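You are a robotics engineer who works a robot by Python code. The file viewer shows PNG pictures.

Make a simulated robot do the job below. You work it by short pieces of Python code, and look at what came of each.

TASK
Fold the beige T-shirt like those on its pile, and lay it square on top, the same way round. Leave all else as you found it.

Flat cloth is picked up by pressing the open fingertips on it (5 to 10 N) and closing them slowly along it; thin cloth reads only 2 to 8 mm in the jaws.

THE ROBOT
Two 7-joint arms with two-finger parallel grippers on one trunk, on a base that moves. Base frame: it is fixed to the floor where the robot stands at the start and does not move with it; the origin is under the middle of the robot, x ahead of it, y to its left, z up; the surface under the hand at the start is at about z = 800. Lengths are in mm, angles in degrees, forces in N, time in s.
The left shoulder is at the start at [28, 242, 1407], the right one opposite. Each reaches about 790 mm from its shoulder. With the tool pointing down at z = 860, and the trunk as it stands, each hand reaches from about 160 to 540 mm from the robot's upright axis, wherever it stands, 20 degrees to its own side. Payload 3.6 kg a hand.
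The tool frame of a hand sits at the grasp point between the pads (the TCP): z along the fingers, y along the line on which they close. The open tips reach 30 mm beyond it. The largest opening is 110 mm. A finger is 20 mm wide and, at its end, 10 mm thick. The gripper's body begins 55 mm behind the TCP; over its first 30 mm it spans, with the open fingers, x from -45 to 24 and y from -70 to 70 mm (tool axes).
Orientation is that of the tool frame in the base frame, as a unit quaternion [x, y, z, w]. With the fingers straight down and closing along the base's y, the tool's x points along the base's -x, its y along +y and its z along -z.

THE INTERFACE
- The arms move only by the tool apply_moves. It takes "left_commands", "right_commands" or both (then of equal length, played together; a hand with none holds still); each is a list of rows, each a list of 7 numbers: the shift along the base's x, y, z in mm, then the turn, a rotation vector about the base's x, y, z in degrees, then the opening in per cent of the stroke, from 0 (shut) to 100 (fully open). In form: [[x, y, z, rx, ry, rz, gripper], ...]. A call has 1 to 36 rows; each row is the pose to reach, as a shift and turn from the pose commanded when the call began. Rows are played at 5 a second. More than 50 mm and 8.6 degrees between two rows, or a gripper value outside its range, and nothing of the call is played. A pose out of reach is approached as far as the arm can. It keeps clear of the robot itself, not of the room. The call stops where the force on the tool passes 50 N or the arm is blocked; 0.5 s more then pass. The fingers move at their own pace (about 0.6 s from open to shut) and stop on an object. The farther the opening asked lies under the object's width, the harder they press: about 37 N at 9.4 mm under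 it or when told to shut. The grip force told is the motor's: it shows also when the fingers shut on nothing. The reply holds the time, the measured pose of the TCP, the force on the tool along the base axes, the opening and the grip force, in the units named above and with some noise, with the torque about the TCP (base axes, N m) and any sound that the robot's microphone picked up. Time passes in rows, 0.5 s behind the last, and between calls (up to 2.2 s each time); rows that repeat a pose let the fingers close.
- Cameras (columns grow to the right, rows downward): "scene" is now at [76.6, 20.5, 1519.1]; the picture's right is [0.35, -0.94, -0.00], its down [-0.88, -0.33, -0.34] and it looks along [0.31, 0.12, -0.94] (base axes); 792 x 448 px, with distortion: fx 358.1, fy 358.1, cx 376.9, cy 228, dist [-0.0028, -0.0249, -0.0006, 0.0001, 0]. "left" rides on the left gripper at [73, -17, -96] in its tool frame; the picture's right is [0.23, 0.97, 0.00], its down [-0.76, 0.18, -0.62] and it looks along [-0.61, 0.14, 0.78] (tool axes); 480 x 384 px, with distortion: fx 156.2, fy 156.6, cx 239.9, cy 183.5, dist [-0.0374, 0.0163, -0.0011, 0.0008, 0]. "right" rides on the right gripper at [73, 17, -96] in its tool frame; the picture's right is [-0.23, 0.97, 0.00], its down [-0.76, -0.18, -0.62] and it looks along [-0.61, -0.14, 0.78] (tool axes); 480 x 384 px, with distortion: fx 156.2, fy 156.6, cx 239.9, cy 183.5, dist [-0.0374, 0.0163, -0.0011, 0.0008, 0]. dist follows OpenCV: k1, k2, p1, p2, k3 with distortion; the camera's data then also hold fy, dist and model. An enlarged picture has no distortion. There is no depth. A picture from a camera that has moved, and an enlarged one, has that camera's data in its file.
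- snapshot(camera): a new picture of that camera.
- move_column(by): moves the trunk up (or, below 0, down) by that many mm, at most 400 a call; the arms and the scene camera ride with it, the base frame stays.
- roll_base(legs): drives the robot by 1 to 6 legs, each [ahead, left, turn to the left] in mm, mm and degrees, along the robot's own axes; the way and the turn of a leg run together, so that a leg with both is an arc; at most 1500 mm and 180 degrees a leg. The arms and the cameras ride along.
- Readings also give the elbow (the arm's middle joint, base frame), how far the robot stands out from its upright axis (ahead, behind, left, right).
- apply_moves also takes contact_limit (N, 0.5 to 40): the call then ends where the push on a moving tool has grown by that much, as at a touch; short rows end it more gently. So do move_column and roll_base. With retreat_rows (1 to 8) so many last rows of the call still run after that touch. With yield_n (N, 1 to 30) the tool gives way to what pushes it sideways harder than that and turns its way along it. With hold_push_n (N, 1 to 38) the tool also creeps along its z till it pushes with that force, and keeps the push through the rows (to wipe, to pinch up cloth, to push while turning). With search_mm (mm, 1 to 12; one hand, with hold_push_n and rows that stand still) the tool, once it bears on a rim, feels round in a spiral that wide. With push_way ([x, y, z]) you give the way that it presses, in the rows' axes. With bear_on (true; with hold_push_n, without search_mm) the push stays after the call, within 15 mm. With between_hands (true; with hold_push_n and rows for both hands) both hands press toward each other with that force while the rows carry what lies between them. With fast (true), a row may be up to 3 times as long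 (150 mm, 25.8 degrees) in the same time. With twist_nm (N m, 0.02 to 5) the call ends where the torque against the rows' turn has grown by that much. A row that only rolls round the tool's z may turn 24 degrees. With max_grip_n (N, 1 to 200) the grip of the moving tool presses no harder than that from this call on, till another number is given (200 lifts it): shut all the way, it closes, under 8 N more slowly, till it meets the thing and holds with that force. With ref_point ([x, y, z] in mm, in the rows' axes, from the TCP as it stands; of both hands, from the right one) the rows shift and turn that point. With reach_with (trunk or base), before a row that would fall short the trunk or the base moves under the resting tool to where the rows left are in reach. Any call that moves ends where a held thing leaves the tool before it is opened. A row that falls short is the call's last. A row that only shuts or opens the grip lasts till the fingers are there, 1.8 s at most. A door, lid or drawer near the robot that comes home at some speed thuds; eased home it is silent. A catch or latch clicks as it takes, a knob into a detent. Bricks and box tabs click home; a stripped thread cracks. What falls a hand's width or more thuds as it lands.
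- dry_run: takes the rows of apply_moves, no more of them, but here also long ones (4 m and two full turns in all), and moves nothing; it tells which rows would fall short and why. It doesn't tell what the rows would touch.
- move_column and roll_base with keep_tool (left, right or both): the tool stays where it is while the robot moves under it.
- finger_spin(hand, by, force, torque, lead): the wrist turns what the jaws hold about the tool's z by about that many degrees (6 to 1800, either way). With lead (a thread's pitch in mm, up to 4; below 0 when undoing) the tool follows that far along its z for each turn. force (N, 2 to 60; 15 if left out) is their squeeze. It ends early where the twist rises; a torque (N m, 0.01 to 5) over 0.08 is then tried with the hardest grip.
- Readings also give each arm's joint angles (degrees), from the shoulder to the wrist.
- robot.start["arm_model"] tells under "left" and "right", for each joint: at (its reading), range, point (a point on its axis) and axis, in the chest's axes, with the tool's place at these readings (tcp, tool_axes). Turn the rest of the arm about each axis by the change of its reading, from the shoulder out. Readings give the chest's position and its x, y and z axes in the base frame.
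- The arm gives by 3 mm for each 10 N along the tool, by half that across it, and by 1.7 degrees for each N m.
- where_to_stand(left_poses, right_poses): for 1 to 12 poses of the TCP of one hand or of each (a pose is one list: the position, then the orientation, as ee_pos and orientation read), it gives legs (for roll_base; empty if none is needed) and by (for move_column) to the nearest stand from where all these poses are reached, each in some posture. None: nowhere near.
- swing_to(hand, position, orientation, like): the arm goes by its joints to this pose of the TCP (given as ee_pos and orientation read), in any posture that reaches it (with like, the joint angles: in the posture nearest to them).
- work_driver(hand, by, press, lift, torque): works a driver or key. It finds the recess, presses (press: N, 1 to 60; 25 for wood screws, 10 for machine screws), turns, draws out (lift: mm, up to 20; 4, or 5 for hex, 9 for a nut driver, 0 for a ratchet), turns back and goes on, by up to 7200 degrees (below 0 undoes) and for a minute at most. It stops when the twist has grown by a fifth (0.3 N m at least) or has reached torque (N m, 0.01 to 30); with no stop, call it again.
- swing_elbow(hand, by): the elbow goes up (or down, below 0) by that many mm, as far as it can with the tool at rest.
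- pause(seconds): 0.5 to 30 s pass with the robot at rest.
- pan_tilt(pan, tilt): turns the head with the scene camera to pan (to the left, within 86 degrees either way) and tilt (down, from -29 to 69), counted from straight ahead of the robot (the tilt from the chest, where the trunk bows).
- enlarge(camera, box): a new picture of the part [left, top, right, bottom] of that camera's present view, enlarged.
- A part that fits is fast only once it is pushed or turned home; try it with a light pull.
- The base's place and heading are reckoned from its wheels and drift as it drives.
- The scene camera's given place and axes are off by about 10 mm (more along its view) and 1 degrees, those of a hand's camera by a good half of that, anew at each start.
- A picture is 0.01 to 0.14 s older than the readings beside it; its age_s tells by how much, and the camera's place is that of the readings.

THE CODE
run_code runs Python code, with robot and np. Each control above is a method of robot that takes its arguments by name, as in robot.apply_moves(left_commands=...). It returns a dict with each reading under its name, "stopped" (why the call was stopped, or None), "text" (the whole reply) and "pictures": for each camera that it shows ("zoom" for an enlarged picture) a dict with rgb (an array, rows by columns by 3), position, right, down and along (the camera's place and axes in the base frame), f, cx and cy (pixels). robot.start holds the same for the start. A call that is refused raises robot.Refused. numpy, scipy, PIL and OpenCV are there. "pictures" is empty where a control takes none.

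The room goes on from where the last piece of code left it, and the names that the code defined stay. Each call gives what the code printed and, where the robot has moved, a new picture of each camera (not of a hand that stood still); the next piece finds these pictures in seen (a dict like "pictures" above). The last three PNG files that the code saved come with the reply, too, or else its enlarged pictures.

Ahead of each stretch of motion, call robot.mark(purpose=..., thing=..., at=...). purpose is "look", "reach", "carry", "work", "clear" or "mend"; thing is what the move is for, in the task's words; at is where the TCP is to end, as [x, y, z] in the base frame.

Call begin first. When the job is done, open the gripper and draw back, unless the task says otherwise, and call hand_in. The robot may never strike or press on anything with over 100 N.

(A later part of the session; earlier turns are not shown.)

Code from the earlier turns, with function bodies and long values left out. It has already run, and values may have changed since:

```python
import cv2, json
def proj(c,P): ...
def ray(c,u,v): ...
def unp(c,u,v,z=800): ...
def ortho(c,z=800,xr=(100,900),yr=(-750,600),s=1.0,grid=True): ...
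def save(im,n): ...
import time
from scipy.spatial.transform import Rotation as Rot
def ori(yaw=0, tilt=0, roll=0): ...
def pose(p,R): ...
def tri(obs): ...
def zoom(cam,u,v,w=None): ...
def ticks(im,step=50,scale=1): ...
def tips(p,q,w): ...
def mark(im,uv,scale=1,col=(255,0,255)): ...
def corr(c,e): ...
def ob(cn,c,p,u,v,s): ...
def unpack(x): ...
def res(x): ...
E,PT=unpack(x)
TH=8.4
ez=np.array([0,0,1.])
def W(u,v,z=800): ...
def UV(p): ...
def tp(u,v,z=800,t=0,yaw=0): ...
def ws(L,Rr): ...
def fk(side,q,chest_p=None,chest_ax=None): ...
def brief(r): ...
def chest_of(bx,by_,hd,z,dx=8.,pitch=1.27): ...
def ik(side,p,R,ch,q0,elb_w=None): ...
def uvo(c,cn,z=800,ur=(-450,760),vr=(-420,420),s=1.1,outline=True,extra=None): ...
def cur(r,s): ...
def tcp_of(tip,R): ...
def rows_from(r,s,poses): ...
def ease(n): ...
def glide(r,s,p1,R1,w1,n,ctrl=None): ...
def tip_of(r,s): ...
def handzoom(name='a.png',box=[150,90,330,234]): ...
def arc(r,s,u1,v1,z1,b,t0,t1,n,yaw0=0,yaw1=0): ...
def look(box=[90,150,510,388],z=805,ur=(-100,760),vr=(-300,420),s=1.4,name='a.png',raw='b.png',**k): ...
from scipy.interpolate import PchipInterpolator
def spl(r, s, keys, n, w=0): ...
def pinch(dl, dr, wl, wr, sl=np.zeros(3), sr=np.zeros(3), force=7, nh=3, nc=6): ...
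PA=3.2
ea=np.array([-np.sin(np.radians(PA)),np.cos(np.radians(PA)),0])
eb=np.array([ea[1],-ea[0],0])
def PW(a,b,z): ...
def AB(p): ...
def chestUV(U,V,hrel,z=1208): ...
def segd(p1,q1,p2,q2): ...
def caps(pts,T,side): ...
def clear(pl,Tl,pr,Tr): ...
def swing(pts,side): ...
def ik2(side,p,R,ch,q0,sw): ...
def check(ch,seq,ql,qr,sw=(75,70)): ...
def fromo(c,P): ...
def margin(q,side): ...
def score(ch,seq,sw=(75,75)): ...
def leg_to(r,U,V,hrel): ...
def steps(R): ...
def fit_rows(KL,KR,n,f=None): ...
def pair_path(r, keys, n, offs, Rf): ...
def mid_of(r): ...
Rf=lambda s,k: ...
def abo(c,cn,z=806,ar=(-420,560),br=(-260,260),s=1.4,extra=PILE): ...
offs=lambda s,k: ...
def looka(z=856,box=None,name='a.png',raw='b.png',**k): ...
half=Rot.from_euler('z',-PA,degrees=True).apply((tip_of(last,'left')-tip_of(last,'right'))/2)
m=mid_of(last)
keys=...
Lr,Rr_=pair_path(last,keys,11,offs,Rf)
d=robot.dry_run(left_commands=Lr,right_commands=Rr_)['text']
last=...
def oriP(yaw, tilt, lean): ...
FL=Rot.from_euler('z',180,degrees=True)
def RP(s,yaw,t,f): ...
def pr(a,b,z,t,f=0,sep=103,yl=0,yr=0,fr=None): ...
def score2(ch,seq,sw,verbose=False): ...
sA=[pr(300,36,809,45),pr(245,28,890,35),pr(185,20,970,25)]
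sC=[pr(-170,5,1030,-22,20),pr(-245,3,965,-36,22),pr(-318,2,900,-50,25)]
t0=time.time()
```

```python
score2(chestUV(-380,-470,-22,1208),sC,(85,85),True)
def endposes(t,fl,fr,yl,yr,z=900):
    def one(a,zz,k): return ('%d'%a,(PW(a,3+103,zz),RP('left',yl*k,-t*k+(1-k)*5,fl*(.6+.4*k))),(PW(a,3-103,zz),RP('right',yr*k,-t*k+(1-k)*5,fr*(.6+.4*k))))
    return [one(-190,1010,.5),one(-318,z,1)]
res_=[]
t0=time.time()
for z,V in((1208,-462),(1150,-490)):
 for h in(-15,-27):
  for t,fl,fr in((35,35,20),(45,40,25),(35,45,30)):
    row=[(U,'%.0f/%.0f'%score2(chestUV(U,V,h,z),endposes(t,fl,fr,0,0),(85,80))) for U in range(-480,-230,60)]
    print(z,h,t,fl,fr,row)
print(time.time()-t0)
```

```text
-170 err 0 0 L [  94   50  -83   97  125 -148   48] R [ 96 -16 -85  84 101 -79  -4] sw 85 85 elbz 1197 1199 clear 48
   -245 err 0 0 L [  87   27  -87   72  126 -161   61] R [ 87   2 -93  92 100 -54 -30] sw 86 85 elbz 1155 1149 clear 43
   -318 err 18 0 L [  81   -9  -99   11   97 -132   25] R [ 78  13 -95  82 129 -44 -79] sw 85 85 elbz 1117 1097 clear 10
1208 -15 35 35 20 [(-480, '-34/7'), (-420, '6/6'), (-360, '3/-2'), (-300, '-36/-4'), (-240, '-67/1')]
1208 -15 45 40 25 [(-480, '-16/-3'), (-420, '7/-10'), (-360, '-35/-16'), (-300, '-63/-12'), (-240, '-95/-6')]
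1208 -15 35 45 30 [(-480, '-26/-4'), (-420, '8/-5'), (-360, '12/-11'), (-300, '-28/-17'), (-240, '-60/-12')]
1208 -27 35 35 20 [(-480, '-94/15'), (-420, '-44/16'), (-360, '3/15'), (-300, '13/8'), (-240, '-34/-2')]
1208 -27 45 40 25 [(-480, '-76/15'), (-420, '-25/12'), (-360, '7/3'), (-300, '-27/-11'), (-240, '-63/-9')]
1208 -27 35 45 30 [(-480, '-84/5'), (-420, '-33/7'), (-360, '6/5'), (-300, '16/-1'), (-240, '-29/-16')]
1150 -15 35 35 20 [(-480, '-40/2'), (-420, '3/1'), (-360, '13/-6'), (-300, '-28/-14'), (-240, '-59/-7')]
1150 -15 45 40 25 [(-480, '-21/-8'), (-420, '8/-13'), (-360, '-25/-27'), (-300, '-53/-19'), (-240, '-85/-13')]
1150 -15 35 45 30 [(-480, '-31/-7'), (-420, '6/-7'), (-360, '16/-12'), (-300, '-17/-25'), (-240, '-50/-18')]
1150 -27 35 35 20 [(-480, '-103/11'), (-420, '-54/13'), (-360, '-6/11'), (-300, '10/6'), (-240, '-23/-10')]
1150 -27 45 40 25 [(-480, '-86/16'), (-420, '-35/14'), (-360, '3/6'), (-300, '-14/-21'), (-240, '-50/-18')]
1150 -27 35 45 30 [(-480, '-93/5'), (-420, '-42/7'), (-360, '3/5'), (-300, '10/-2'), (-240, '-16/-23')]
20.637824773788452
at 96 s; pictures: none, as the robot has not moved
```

```python
def stand_of(txt_r):
    legs,by=txt_r.get('legs'),txt_r.get('by')
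    if legs is None: return None
    x,y,h=last['robot x, y, heading']
    for a,l,t in legs:
        an=np.radians(h+t/2); k=np.sinc(np.radians(t)/2/np.pi); x+=k*(a*np.cos(an)-l*np.sin(an)); y+=k*(a*np.sin(an)+l*np.cos(an)); h+=t
    return UV([x,y,0])[:2],round(h+TH),last['chest position'][2]+by
for t,fl,fr in((35,35,20),(45,40,25),(40,25,20),(45,15,10)):
  for da in(0,-60,-120):
    e=endposes(t,fl,fr,0,0)[1]
    r=robot.where_to_stand(left_poses=[pose(tcp_of(e[1][0]+da*ea,e[1][1]),e[1][1])],right_poses=[pose(tcp_of(e[2][0]+da*ea,e[2][1]),e[2][1])]); print(t,fl,fr,da,stand_of(r))
c=seen['scene']; print('table corner',UV(unp(corr(c,E['scene']),753,397)))
names=['upper','fore','wrist','body','cam','fing']
def detail(ch,tl,fl,tr,fr,sw=(85,80),z=900):
    Rl=RP('left',0,-tl,fl);Rr=RP('right',0,-tr,fr)
    ql,a,Ta,el=ik2('left',tcp_of(PW(-318,106,z),Rl),Rl,ch,np.array([80,10,-85,50,100,-130,30.]),sw[0]); qr,b,Tb,er=ik2('right',tcp_of(PW(-318,-100,z),Rr),Rr,ch,np.array([80,10,-85,90,110,-50,-50.]),sw[1])
    D=sorted((round(segd(p,q,c,d)-r1-r2),names[i],names[j]) for i,(p,q,r1) in enumerate(caps(a,Ta,'left')) for j,(c,d,r2) in enumerate(caps(b,Tb,'right')))
    print(tl,fl,tr,fr,round(el),round(er),ql.round(),qr.round(),D[:3])
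for args in((38,36,38,22),(38,36,55,22),(38,36,55,35),(38,36,65,30),(30,30,55,30)): detail(chestUV(-330,-465,-26),*args)
```

```text
35 35 20 0 (array([-320. , -465.5]), -35, 1208.1)
35 35 20 -60 (array([-390.5, -491.3]), -35, 1208.1)
35 35 20 -120 None
45 40 25 0 (array([-320. , -465.5]), -35, 1208.1)
45 40 25 -60 None
45 40 25 -120 None
40 25 20 0 (array([-320. , -465.5]), -35, 1208.1)
40 25 20 -60 None
40 25 20 -120 None
45 15 10 0 None
45 15 10 -60 None
45 15 10 -120 None
table corner [-766.  -367.1  800. ]
38 36 38 22 0 0 [  80.    4.  -90.   42.   94. -140.   51.] [ 77.  13. -90.  86. 112. -56. -58.] [(8, 'fore', 'body'), (42, 'fore', 'wrist'), (45, 'wrist', 'body')]
38 36 55 22 0 0 [  80.    4.  -90.   42.   94. -140.   51.] [ 74.  12. -89.  72. 143. -60. -88.] [(17, 'fore', 'body'), (34, 'wrist', 'body'), (43, 'body', 'body')]
38 36 55 35 0 0 [  80.    4.  -90.   42.   94. -140.   51.] [  72.   16.  -90.   78.  140.  -49. -103.] [(31, 'fore', 'body'), (51, 'wrist', 'body'), (60, 'body', 'body')]
38 36 65 30 0 0 [  80.    4.  -90.   42.   94. -140.   51.] [  71.   11.  -90.   64.  160.  -65. -109.] [(29, 'fore', 'body'), (40, 'wrist', 'body'), (44, 'body', 'body')]
30 30 55 30 0 0 [  82.   13.  -89.   55.   97. -135.   48.] [ 73.  15. -90.  76. 141. -53. -97.] [(49, 'fore', 'body'), (51, 'body', 'body'), (54, 'wrist', 'body')]
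at 96 s; pictures: scene
```

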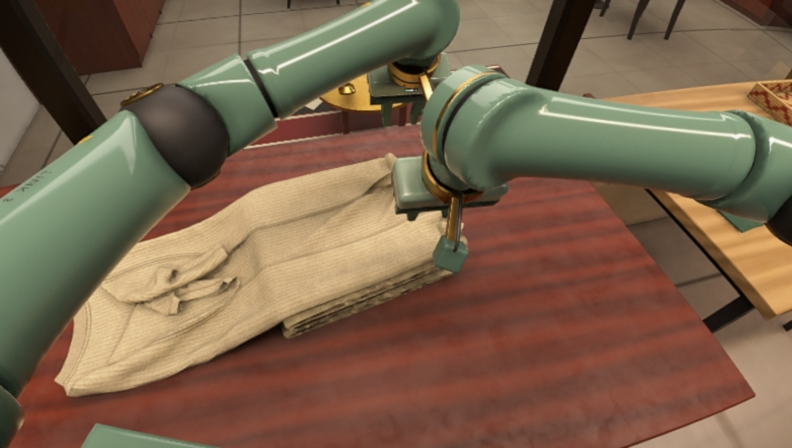

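```python
def pq(a,b,z,tl,tr,f,sep=103): return ('%d'%a,(PW(a,b+sep,z),RP('left',0,tl,f)),(PW(a,b-sep,z),RP('right',0,tr,f)))
A1=[pq(300,36,809,46,50,0),pq(200,26,960,24,24,6)]
A2=[pq(200,26,960,24,24,6),pq(110,18,1020,-14,-16,18)]
A3=[pq(-150,4,1020,-14,-16,18),pq(-240,3,955,-28,-34,25),pq(-318,2,900,-36,-48,28)]
t0=time.time()
for h in(-15,-25,-33):
    print(h,'A1',[(U,'%.0f/%.0f'%score2(chestUV(U,-495,h),A1,(80,90))) for U in range(280,520,40)])
    print(h,'A2',[(U,'%.0f/%.0f'%score2(chestUV(U,-495,h),A2,(85,90))) for U in range(60,340,40)])
    print(h,'A3',[(U,'%.0f/%.0f'%score2(chestUV(U,-468,h),A3,(88,85))) for U in range(-420,-190,40)])
print(time.time()-t0)
```

```text
-15 A1 [(280, '-11/47'), (320, '5/47'), (360, '12/47'), (400, '11/47'), (440, '-12/43'), (480, '-34/32')]
-15 A2 [(60, '-29/55'), (100, '3/47'), (140, '11/47'), (180, '11/47'), (220, '-16/47'), (260, '-40/41'), (300, '-67/43')]
-15 A3 [(-420, '-11/36'), (-380, '-4/28'), (-340, '-32/25'), (-300, '-51/28'), (-260, '-70/32'), (-220, '-91/26')]
-25 A1 [(280, '-47/47'), (320, '-18/47'), (360, '3/47'), (400, '9/47'), (440, '16/47'), (480, '5/47')]
-25 A2 [(60, '-77/55'), (100, '-44/55'), (140, '-11/53'), (180, '7/47'), (220, '14/47'), (260, '-14/46'), (300, '-38/44')]
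-25 A3 [(-420, '-61/47'), (-380, '-28/45'), (-340, '3/41'), (-300, '-18/29'), (-260, '-41/31'), (-220, '-65/33')]
-33 A1 [(280, '-72/47'), (320, '-44/47'), (360, '-17/47'), (400, '3/47'), (440, '7/47'), (480, '13/47')]
-33 A2 [(60, '-113/55'), (100, '-81/55'), (140, '-49/55'), (180, '-17/55'), (220, '5/47'), (260, '12/47'), (300, '-3/47')]
-33 A3 [(-420, '-100/52'), (-380, '-67/52'), (-340, '-35/51'), (-300, '-3/47'), (-260, '-5/37'), (-220, '-36/34')]
22.183860778808594
at 96 s; pictures: none, as the robot has not moved
```

```python
A1=[pq(300,36,809,46,50,0),pq(190,26,965,18,18,6)]
A2=[pq(190,26,965,18,18,6),pq(140,20,1015,-25,-30,20)]
A3=[pq(-150,4,1015,-25,-30,20),pq(-240,3,955,-31,-39,26),pq(-318,2,900,-35,-46,30)]
for h in(-25,-30):
    print(h,'A1',[(U,'%.0f/%.0f'%score2(chestUV(U,-495,h),A1,(80,90))) for U in range(360,520,30)])
    print(h,'A2',[(U,'%.0f/%.0f'%score2(chestUV(U,-495,h),A2,(88,90))) for U in range(140,320,30)])
    print(h,'A3',[(U,'%.0f/%.0f'%score2(chestUV(U,-468,h),A3,(90,85))) for U in range(-380,-250,20)])
score2(chestUV(440,-495,-28),A1,(80,90),True);score2(chestUV(225,-495,-28),A2,(88,90),True);score2(chestUV(-315,-468,-28),A3,(90,85),True)
```

```text
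-25 A1 [(360, '3/47'), (390, '7/47'), (420, '13/47'), (450, '1/47'), (480, '-29/39'), (510, '-47/31')]
-25 A2 [(140, '5/47'), (170, '10/47'), (200, '14/47'), (230, '11/47'), (260, '-21/38'), (290, '-39/42')]
-25 A3 [(-380, '4/45'), (-360, '8/43'), (-340, '11/41'), (-320, '11/37'), (-300, '-7/30'), (-280, '-24/27'), (-260, '-36/28')]
-30 A1 [(360, '-6/47'), (390, '3/47'), (420, '7/47'), (450, '12/47'), (480, '-1/47'), (510, '-31/38')]
-30 A2 [(140, '-12/54'), (170, '5/47'), (200, '8/47'), (230, '12/47'), (260, '10/47'), (290, '-23/41')]
-30 A3 [(-380, '-17/48'), (-360, '-1/48'), (-340, '6/47'), (-320, '9/45'), (-300, '12/42'), (-280, '6/38'), (-260, '-18/29')]
   300 err 0 0 L [ 62  35 -79  77  83 -34  -5] R [  73  -10 -113   75   97 -141   21] sw 80 90 elbz 1052 1071 clear 49
   190 err 0 0 L [ 91   2 -82  44 101 -86  16] R [  94   26  -92  103  107 -115  -14] sw 80 90 elbz 1174 1188 clear 47
   190 err 0 0 L [ 91  46 -87  96 104 -84  24] R [  94   -7  -93   93  116 -124   14] sw 88 90 elbz 1181 1188 clear 47
   140 err 0 0 L [  96    3  -88   48  127 -150   56] R [ 96  29 -91 103 124 -67 -47] sw 88 90 elbz 1201 1199 clear 57
   -150 err 0 0 L [  97   52  -90   99  130 -150   59] R [ 93 -11 -88  88 104 -67 -19] sw 90 85 elbz 1204 1183 clear 57
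   -240 err 0 0 L [  89   31  -91   78  121 -151   64] R [ 85   6 -93  91 107 -49 -48] sw 90 85 elbz 1163 1137 clear 55
   -318 err 0 0 L [  83    7  -94   43  101 -135   46] R [ 78  15 -94  81 129 -46 -86] sw 90 85 elbz 1128 1100 clear 42
at 96 s; pictures: none, as the robot has not moved
```

```python
robot.mark(purpose='reach',thing='shoulders of the beige T-shirt',at=list(PW(320,139,830)))
r=robot.roll_base(legs=[leg_to(last,438,-495,-29)]); brief(r); last=r; print(mid_of(r),UV(list(r['robot x, y, heading'][:2])+[0]))
Z=looka(z=806,ar=(-420,460),s=1.5,raw=None)
save(np.hstack([abo(robot.enlarge(camera=s,box=[60,0,420,288])['pictures']['zoom'],s,z=806,ar=(150,420),br=(-160,220),s=2.4) for s in('left','right')]),'b.png')
```

```text
t 99.8 stopped None
left pos [ 654.4 -142.6 1021.9] uv [ 161.6   89.6 1021.9] F [0.5, 0.4, -0.3] w 36.2 g 0.0 elb [560.0, 172.7, 1151.9] q [85.6, 4.6, -69.8, 61.8, 84.2, -111.1, 101.8]
right pos [ 461.6  -68.1 1021.2] uv [ 207.2 -112.1 1021.2] F [0.3, -0.3, -1.0] w 35.6 g 0.0 elb [212.3, -264.0, 1168.9] q [89.7, 19.4, -84.5, 115.5, 97.4, -111.9, 115.8]
robot x, y, heading [118.3, 210.9, -37.4]; chest position [153.8, 179.9, 1209.3]; chest axes [[0.7874, -0.6028, -0.1288], [0.6079, 0.794, 0.0004], [0.1021, -0.0786, 0.9917]]; stands out [669.0, 299.0, 314.0, 374.0]; trunk travel left (down, up) [-322.0, 441.0]; 
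>> stops so far: 1
[252.1  38.4 994.2] [ 433.  -492.4    0. ]
at 100 s; pictures: scene, right, left, a.png, b.png
```

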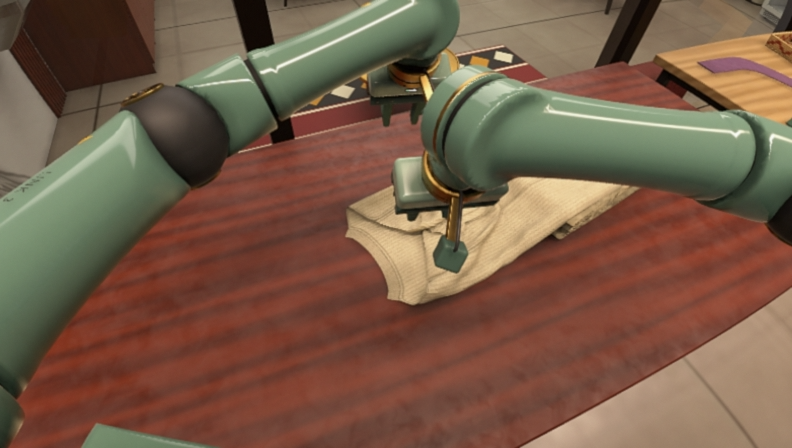

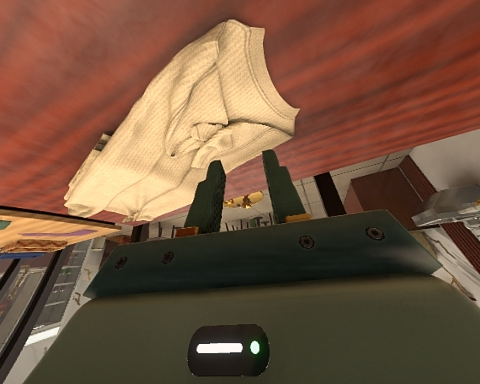

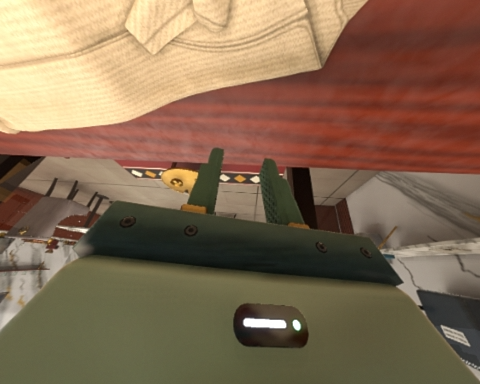

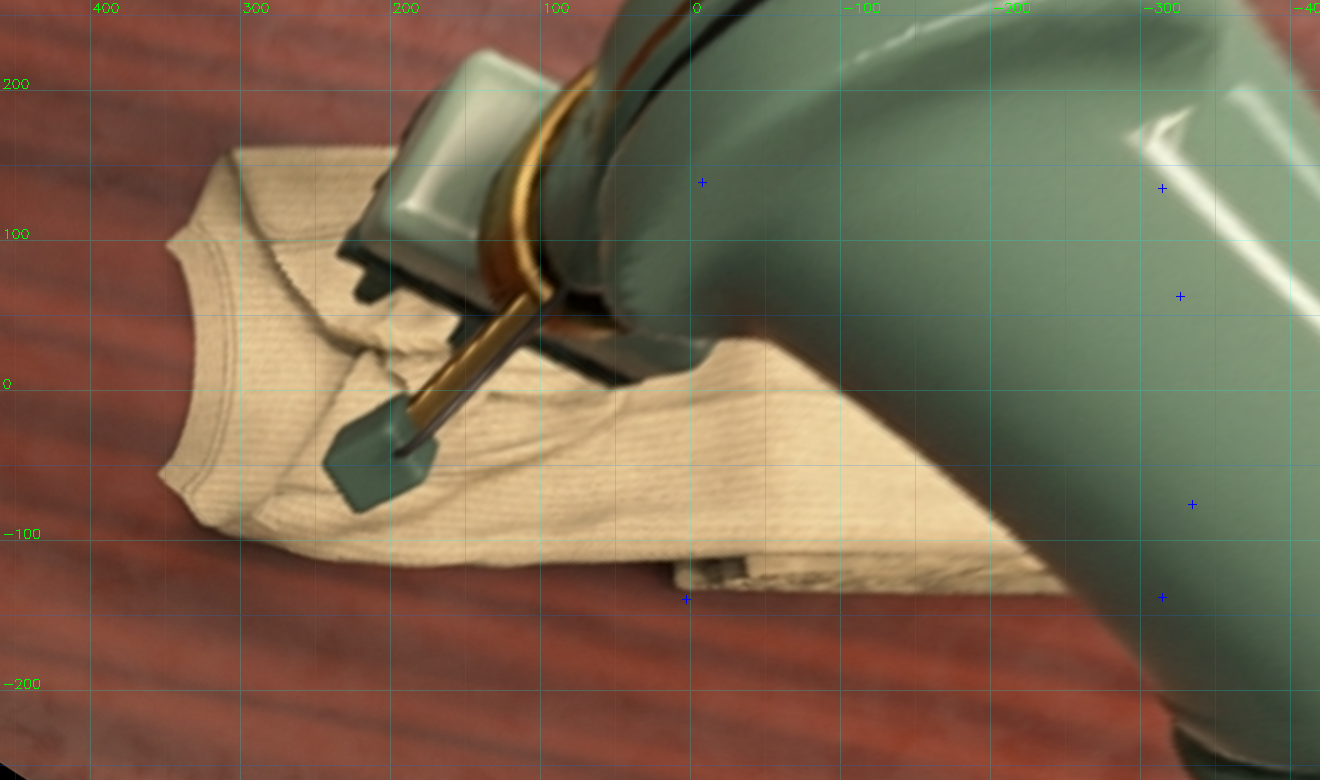

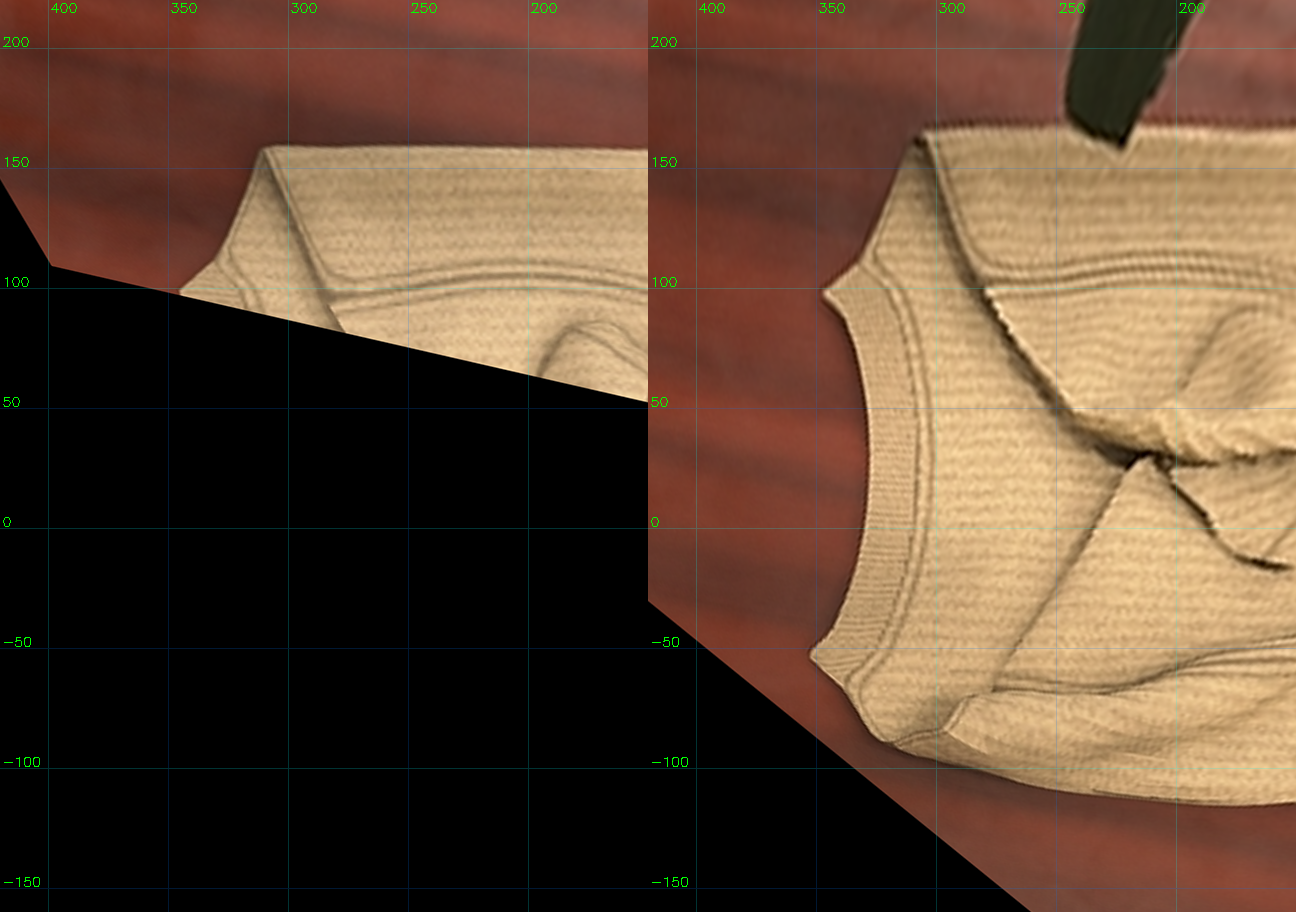

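```python
def glide2(r,s,tips_,R1,w1,n,rot_end=0.9):
    # smooth tip path through the given points, turning on the way
    p0=tip_of(r,s); _,Ra=cur(r,s); w0=r[s+'_width']; P=np.array([p0]+list(tips_)); d=np.r_[0,np.cumsum(np.linalg.norm(np.diff(P,axis=0),axis=1))]
    f=PchipInterpolator(d/d[-1],P); rv=(R1*Ra.inv()).as_rotvec(); out=[]
    for a in ease(n):
        k=min(1,a/rot_end); R=Rot.from_rotvec(rv*k)*Ra; out.append((tcp_of(f(a),R),R,w0+(w1-w0)*min(1,a*1.5)))
    return rows_from(r,s,out)
RL=RP('left',0,46,0); RR=RP('right',0,50,0)
Lr=glide2(last,'left',[PW(280,138,920),PW(295,135,828)],RL,28,22,1); Rr_=glide2(last,'right',[PW(298,-58,925),PW(302,-50,838)],RR,28,22,1)
d=robot.dry_run(left_commands=Lr,right_commands=Rr_)['text']; print(steps(Lr),steps(Rr_),d)
def sim_rows(r,Lr,Rr_,sw=(80,88),every=3):
    ch=(np.array(r['chest position']),np.array(r['chest axes'])); q={s:np.array(r[s+'_joint angles']) for s in('left','right')}
    for i in list(range(0,len(Lr),every))+[len(Lr)-1]:
        o={}
        for s,R_,w in(('left',Lr,sw[0]),('right',Rr_,sw[1])):
            p0,Ra=cur(r,s); q[s],P,T,e=ik2(s,p0+R_[i][:3],Rot.from_rotvec(R_[i][3:6],degrees=True)*Ra,ch,q[s],w); o[s]=(P,T,e)
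        print(i,q['left'].round().astype(int),q['right'].round().astype(int),'err %.0f %.0f clear %.0f'%(o['left'][2],o['right'][2],clear(*o['left'][:2],*o['right'][:2])))
sim_rows(last,Lr,Rr_)
for s in('left','right'): print(s,swing(fk(s,last[s+'_joint angles'],last['chest position'],last['chest axes'])[0],s))
```

```text
(np.float64(11.461215292431005), np.float64(3.81936853773789)) (np.float64(9.671432436657664), np.float64(7.3771197277851295)) every row is in reach
0 [  91    9  -81   66   90 -103  102] [  94   19  -90  115   98 -107  113] err 0 0 clear 57
3 [ 88  16 -82  77  86 -98  98] [  93   15  -91  110  103 -111  101] err 0 0 clear 43
6 [ 84  25 -82  88  79 -89  89] [  92   10  -93  103  108 -118   87] err 0 0 clear 37
9 [ 79  32 -82  94  72 -77  76] [  89    4  -95   96  111 -127   73] err 0 0 clear 36
12 [ 74  37 -81  95  67 -64  59] [  85   -3  -99   88  112 -136   59] err 0 0 clear 20
15 [ 68  39 -80  93  66 -51  40] [  81   -8 -103   81  110 -142   45] err 0 0 clear 15
18 [ 64  40 -78  89  70 -41  19] [  77  -12 -107   76  106 -146   32] err 0 0 clear 20
21 [ 62  39 -77  84  79 -36   1] [  74  -14 -110   73  101 -146   21] err 0 0 clear 29
21 [ 62  39 -77  84  79 -36   1] [  74  -14 -110   73  101 -146   21] err 0 0 clear 29
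left 67.5981055655428
right 82.38186329818431
at 100 s; pictures: scene
```

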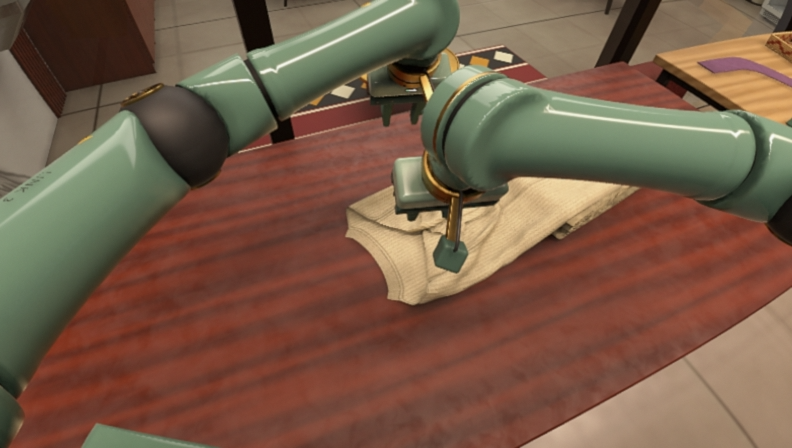

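```python
Lr=glide2(last,'left',[PW(255,150,955),PW(285,150,885),PW(295,135,828)],RL,28,22,1); Rr_=glide2(last,'right',[PW(292,-80,950),PW(300,-76,885),PW(302,-52,840)],RR,28,22,1)
d=robot.dry_run(left_commands=Lr,right_commands=Rr_)['text']; print(steps(Lr),steps(Rr_),d); sim_rows(last,Lr,Rr_,every=4)
if d.startswith('every'):
    r=robot.apply_moves(left_commands=Lr,right_commands=Rr_); brief(r); last=r
    for s in('left','right'): print(s,AB(tip_of(r,s)))
    handzoom('a.png',box=[90,30,390,270])
    save(abo(robot.enlarge(camera='right',box=[90,30,390,270])['pictures']['zoom'],'right',z=804,ar=(230,400),br=(-150,30),s=4,extra=None),'b.png')
```

```text
(np.float64(12.51221841341861), np.float64(3.81936853773789)) (np.float64(10.745187979688113), np.float64(7.3771197277851295)) every row is in reach
0 [  91    9  -81   66   90 -103  101] [  94   19  -90  115   98 -107  113] err 0 0 clear 61
4 [ 87  19 -81  78  84 -94  93] [  93   17  -91  112  105 -114   98] err 0 0 clear 66
8 [ 82  29 -81  89  75 -80  77] [  90    9  -94  104  111 -125   81] err 0 0 clear 75
12 [ 74  36 -81  92  68 -62  56] [  85    0  -99   94  114 -138   64] err 0 0 clear 52
16 [ 67  39 -79  89  68 -46  30] [  80   -8 -105   84  112 -147   46] err 0 0 clear 41
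20 [ 62  39 -78  85  76 -37   6] [  75  -13 -109   75  104 -147   26] err 0 0 clear 31
21 [ 62  39 -77  84  79 -36   1] [  75  -14 -110   74  102 -147   22] err 0 0 clear 30
t 105.4 stopped None
left pos [662.7 -38.9 849.5] uv [265.4  82.6 849.5] F [0.4, 0.3, 0.5] w 28.5 g 0.0 elb [581.3, 370.2, 1042.7] q [56.2, 37.5, -68.9, 83.9, 77.3, -41.2, -0.1]
right pos [476.9 -41.2 858. ] uv [ 236.  -100.9  858. ] F [-0.6, -0.6, 0.5] w 28.1 g 0.1 elb [299.2, -104.2, 1089.5] q [75.9, -14.1, -111.3, 73.5, 101.8, -144.1, 20.8]
robot x, y, heading [118.2, 210.7, -37.4]; chest position [152.8, 182.8, 1209.5]; chest axes [[0.7875, -0.6028, -0.1281], [0.6078, 0.7941, -0.0002], [0.1019, -0.0777, 0.9918]]; stands out [622.0, 299.0, 486.0, 306.0]; trunk travel left (down, up) [-322.0, 441.0]; 
>> left joints allow a turn about the tool's z of: [360.0, -180.0]
>> right joints allow a turn about the tool's z of: [160.0, -200.0]
>> stops so far: 1
left [296.5 135.7 828.6]
right [303.2 -50.  838.6]
at 105 s; pictures: scene, right, left, a.png, b.png
```

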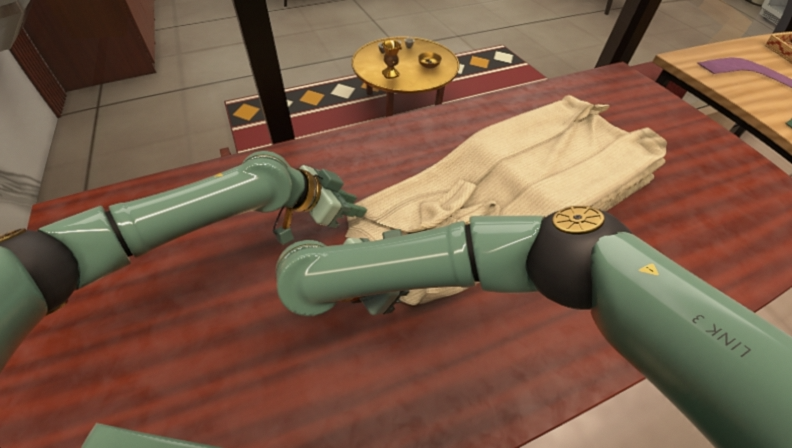

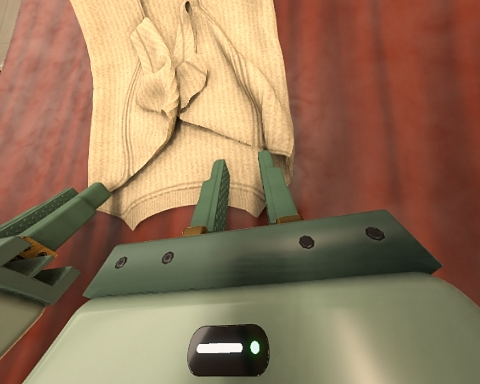

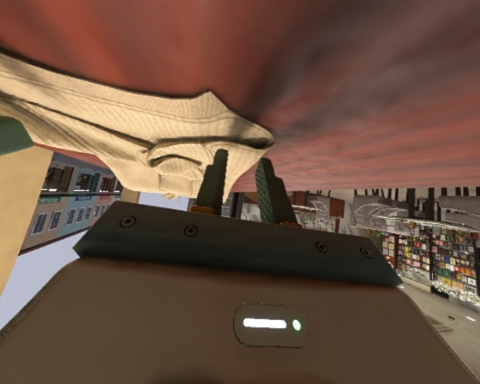

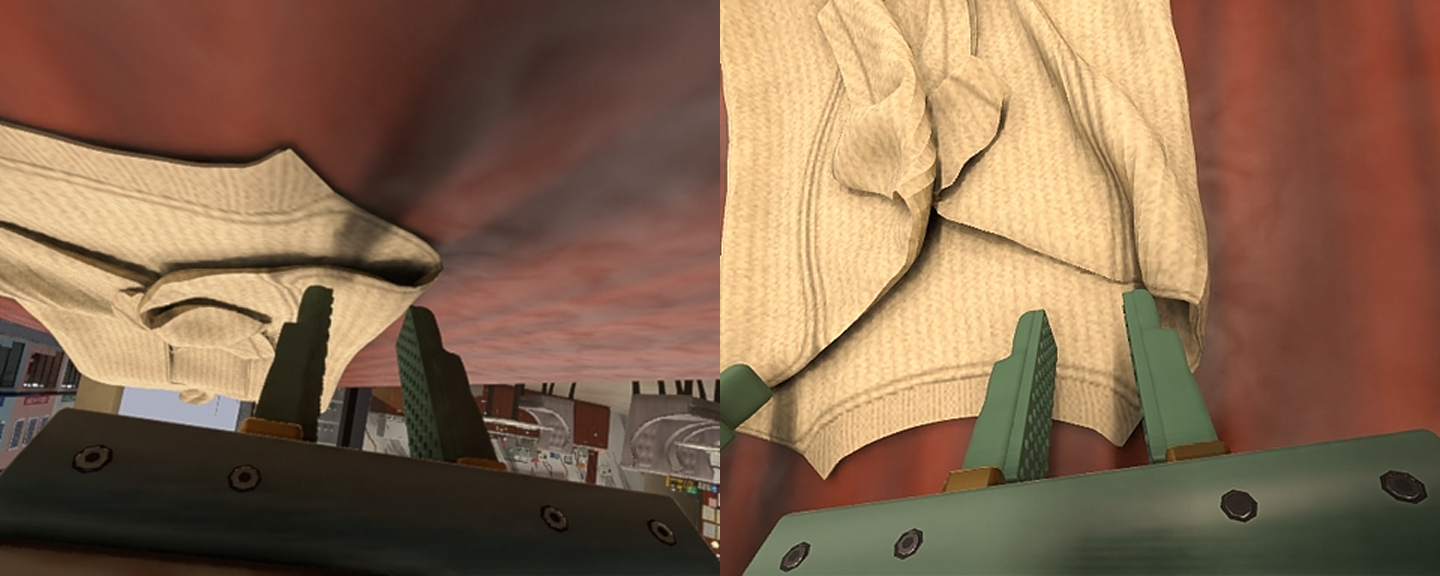

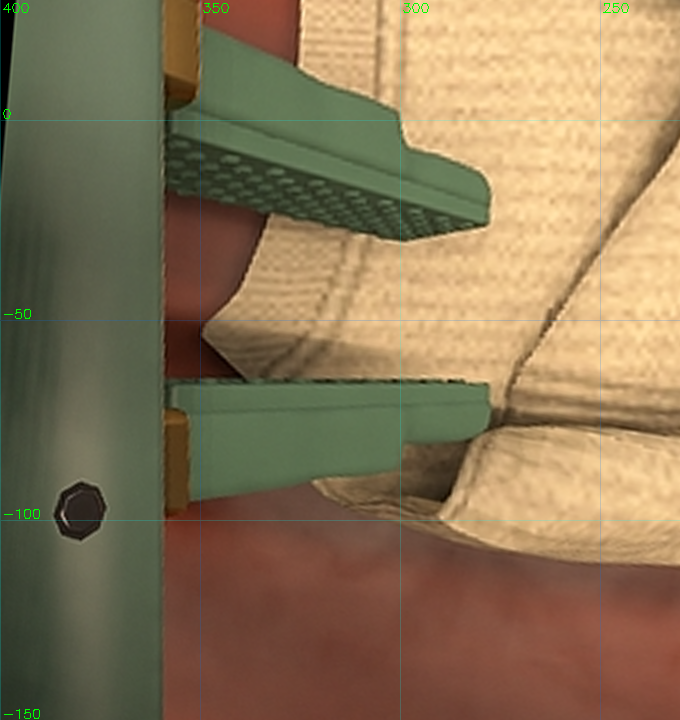

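```python
def tips_rows(r,s,P,R,w): return rows_from(r,s,[(tcp_of(PW(*p),R),R,w) for p in P])
Lr=tips_rows(last,'left',[(295,135,826),(295,135,823),(294,135,821),(294,135,820),(294,135,819),(294,135,818),(294,135,818)],RL,28)
Rr_=tips_rows(last,'right',[(299,-52,827),(295,-56,818),(294,-64,815.5),(293,-75,815),(293,-86,815),(293,-93,815),(293,-95,815)],RR,28)
r=robot.apply_moves(left_commands=Lr,right_commands=Rr_); brief(r); last=r
for s in('left','right'): print(s,AB(tip_of(r,s)))
handzoom('a.png',box=[130,60,370,252])
save(abo(robot.enlarge(camera='right',box=[90,30,390,270])['pictures']['zoom'],'right',z=804,ar=(200,400),br=(-160,30),s=4,extra=None),'b.png')
```

```text
t 107.3 stopped None
left pos [661.4 -42.5 838.3] uv [261.7  81.9 838.3] F [0.1, 0.0, -0.9] w 28.5 g 0.2 elb [580.8, 363.7, 1036.9] q [55.7, 36.4, -69.0, 82.2, 77.1, -40.1, -1.3]
right pos [431.8 -53.5 834.9] uv [ 217.2 -143.7  834.9] F [0.6, -0.3, -0.2] w 27.8 g 0.1 elb [288.9, -131.8, 1080.7] q [75.3, -8.9, -116.0, 83.5, 103.9, -145.6, 29.8]
robot x, y, heading [118.2, 210.7, -37.4]; chest position [153.7, 182.8, 1208.6]; chest axes [[0.7874, -0.6028, -0.1289], [0.6078, 0.7941, -0.0002], [0.1025, -0.0782, 0.9917]]; stands out [624.0, 299.0, 481.0, 303.0]; trunk travel left (down, up) [-322.0, 441.0]; 
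>> left joints allow a turn about the tool's z of: [360.0, -180.0]
>> right joints allow a turn about the tool's z of: [150.0, -210.0]
>> stops so far: 1
left [293.  134.2 817.4]
right [293.3 -95.7 815.7]
at 107 s; pictures: scene, right, left, a.png, b.png
```

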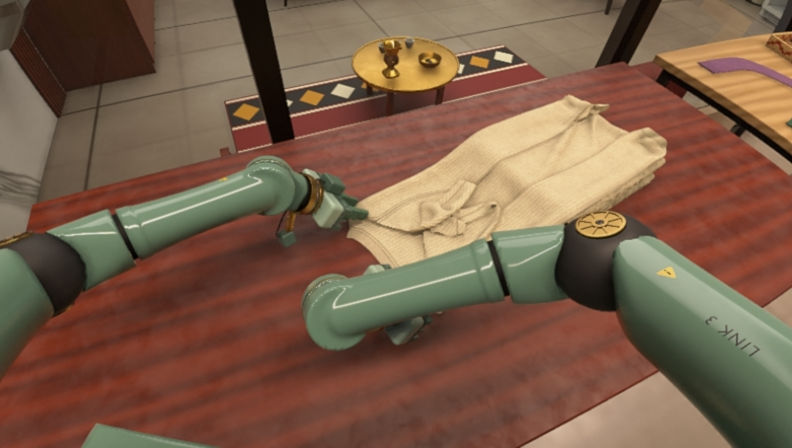

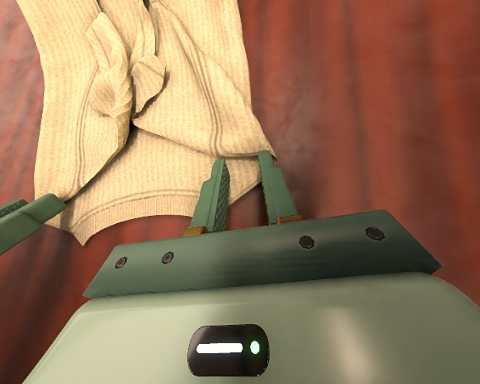

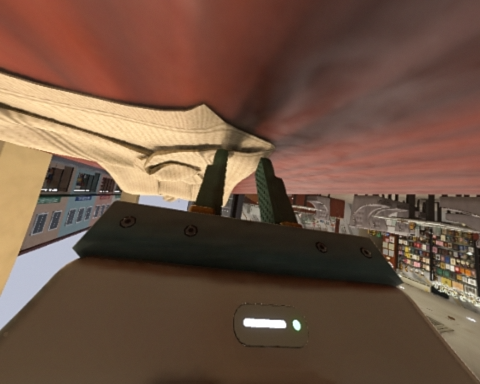

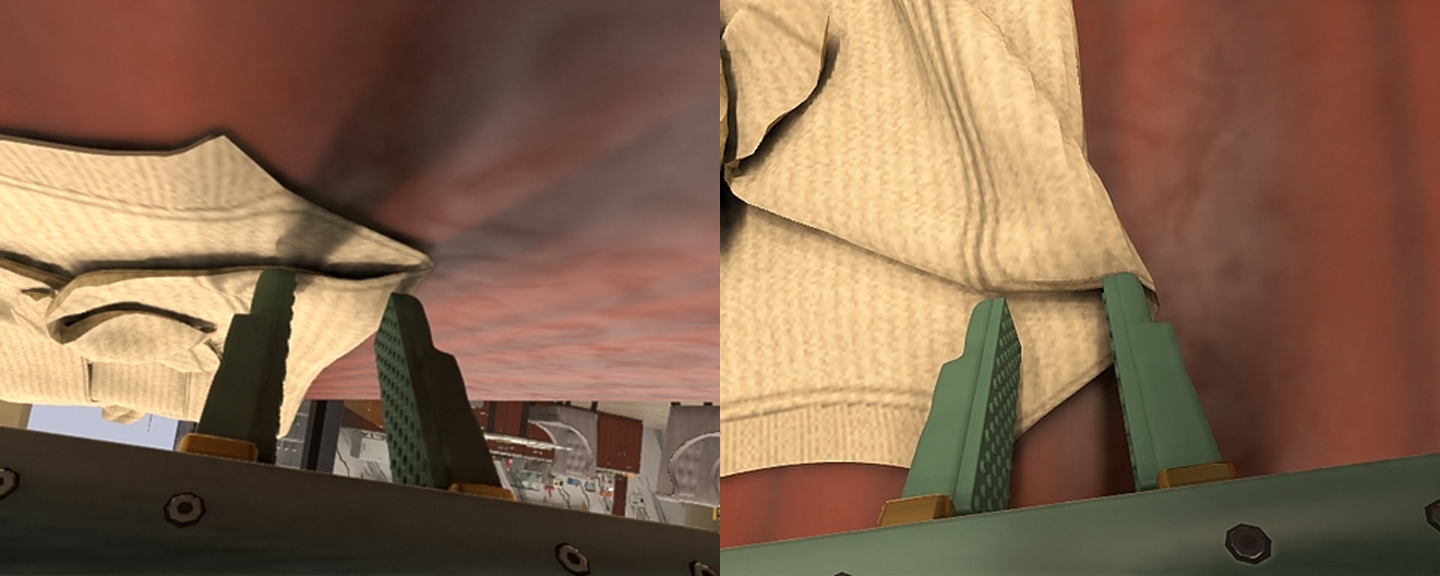

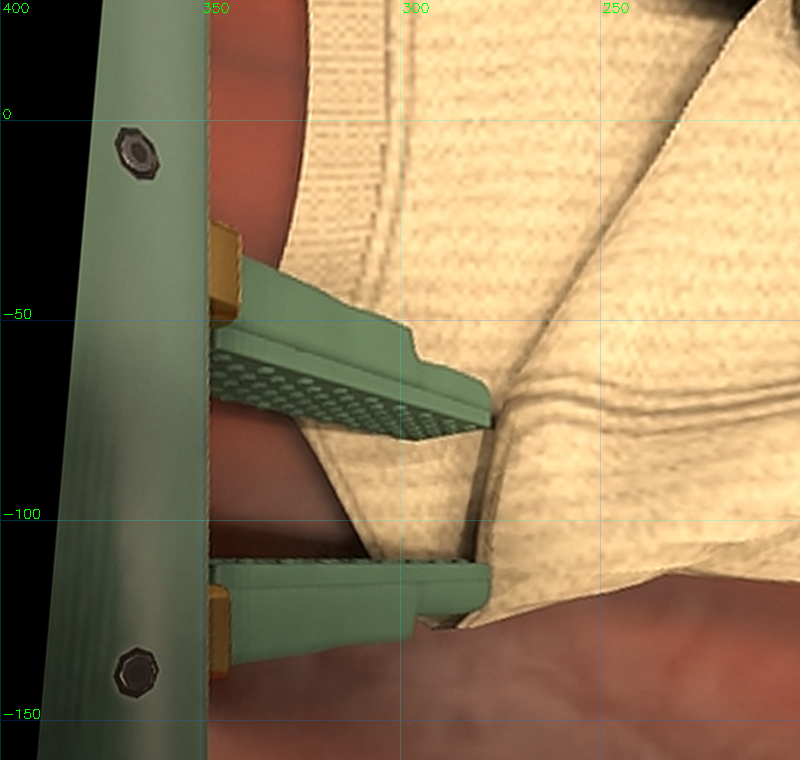

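```python
last=pinch(-8*ez-1.5*eb,-6*ez-3*ea+2*eb,28.5,28,sl=-0.85*eb,sr=0.85*eb,force=7,nh=3,nc=5)
for s in('left','right'): print(s,AB(tip_of(last,s)))
handzoom('a.png',box=[130,60,370,252])
```

```text
t 110.2 stopped None
left pos [650.4 -41.6 832.4] uv [260.9  70.8 832.4] F [0.5, -0.9, 6.2] w 2.0 g 36.6 elb [574.7, 367.8, 1029.1] q [54.1, 36.0, -69.0, 83.1, 74.2, -38.8, -0.1]
right pos [443.5 -55.2 828.7] uv [ 217.3 -131.9  828.7] F [-0.4, 0.6, 8.4] w 2.0 g 37.0 elb [283.1, -122.7, 1072.7] q [73.2, -9.6, -114.7, 79.2, 99.2, -143.8, 25.3]
robot x, y, heading [118.2, 210.7, -37.4]; chest position [152.4, 182.5, 1208.4]; chest axes [[0.7876, -0.6028, -0.128], [0.6078, 0.7941, -0.0001], [0.1018, -0.0777, 0.9918]]; stands out [605.0, 299.0, 479.0, 303.0]; trunk travel left (down, up) [-322.0, 441.0]; 
>> left joints allow a turn about the tool's z of: [350.0, -180.0]
>> right joints allow a turn about the tool's z of: [150.0, -200.0]
>> stops so far: 1
left [239.7  75.4 811.7]
right [ 194.5 -127.2  809.7]
left [294.3 123.4 811.7]
right [290.7 -84.1 809.7]
at 110 s; pictures: scene, right, left, a.png
```

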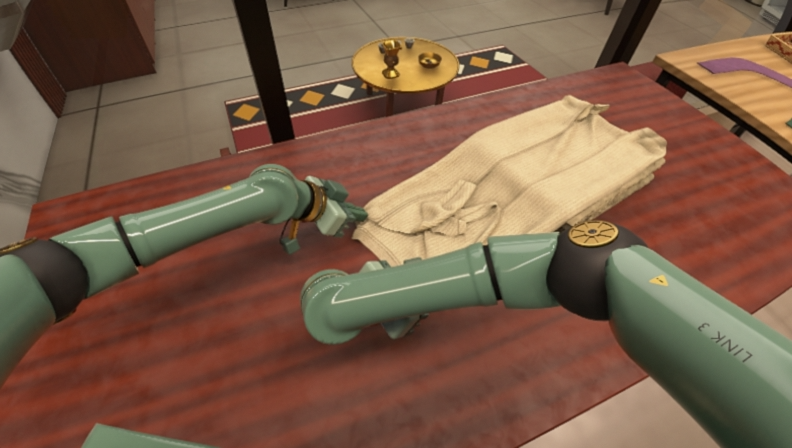

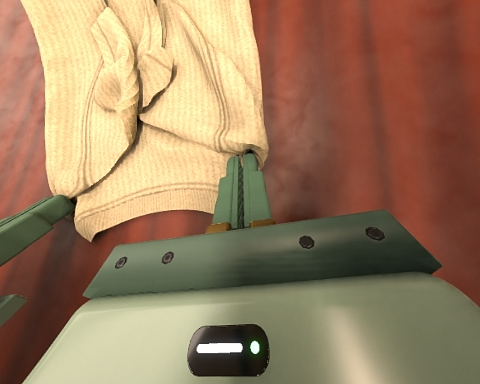

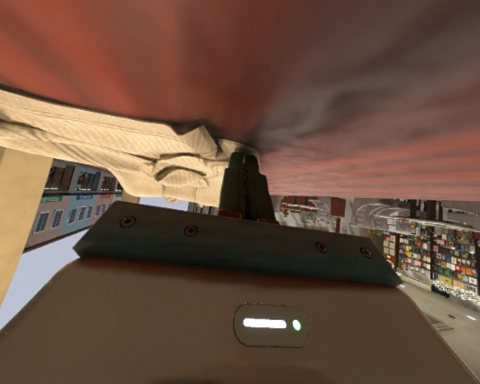

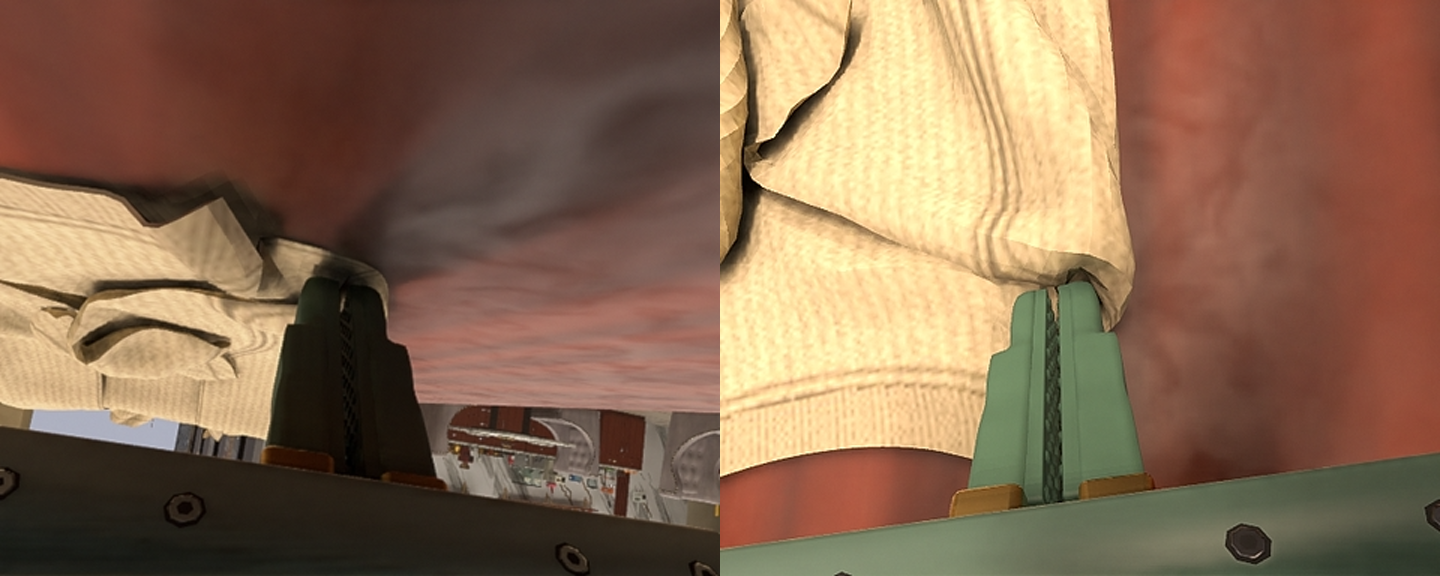

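```python
ims=[zoom('left',240,155)['rgb'],zoom('right',70,205)['rgb'],zoom('right',243,160)['rgb']]
save(cv2.resize(np.hstack([i[:380,:475] for i in ims]),None,fx=1.3,fy=1.3,interpolation=cv2.INTER_CUBIC),'a.png')
im=zoom('left',240,155)['rgb'].astype(float)/255; save(cv2.resize((im**0.5*255).astype(np.uint8),None,fx=2,fy=2,interpolation=cv2.INTER_CUBIC),'b.png')
save(zoom('scene',360,220)['rgb'],'c.png')
```

```text
at 110 s; pictures: a.png, b.png, c.png
```

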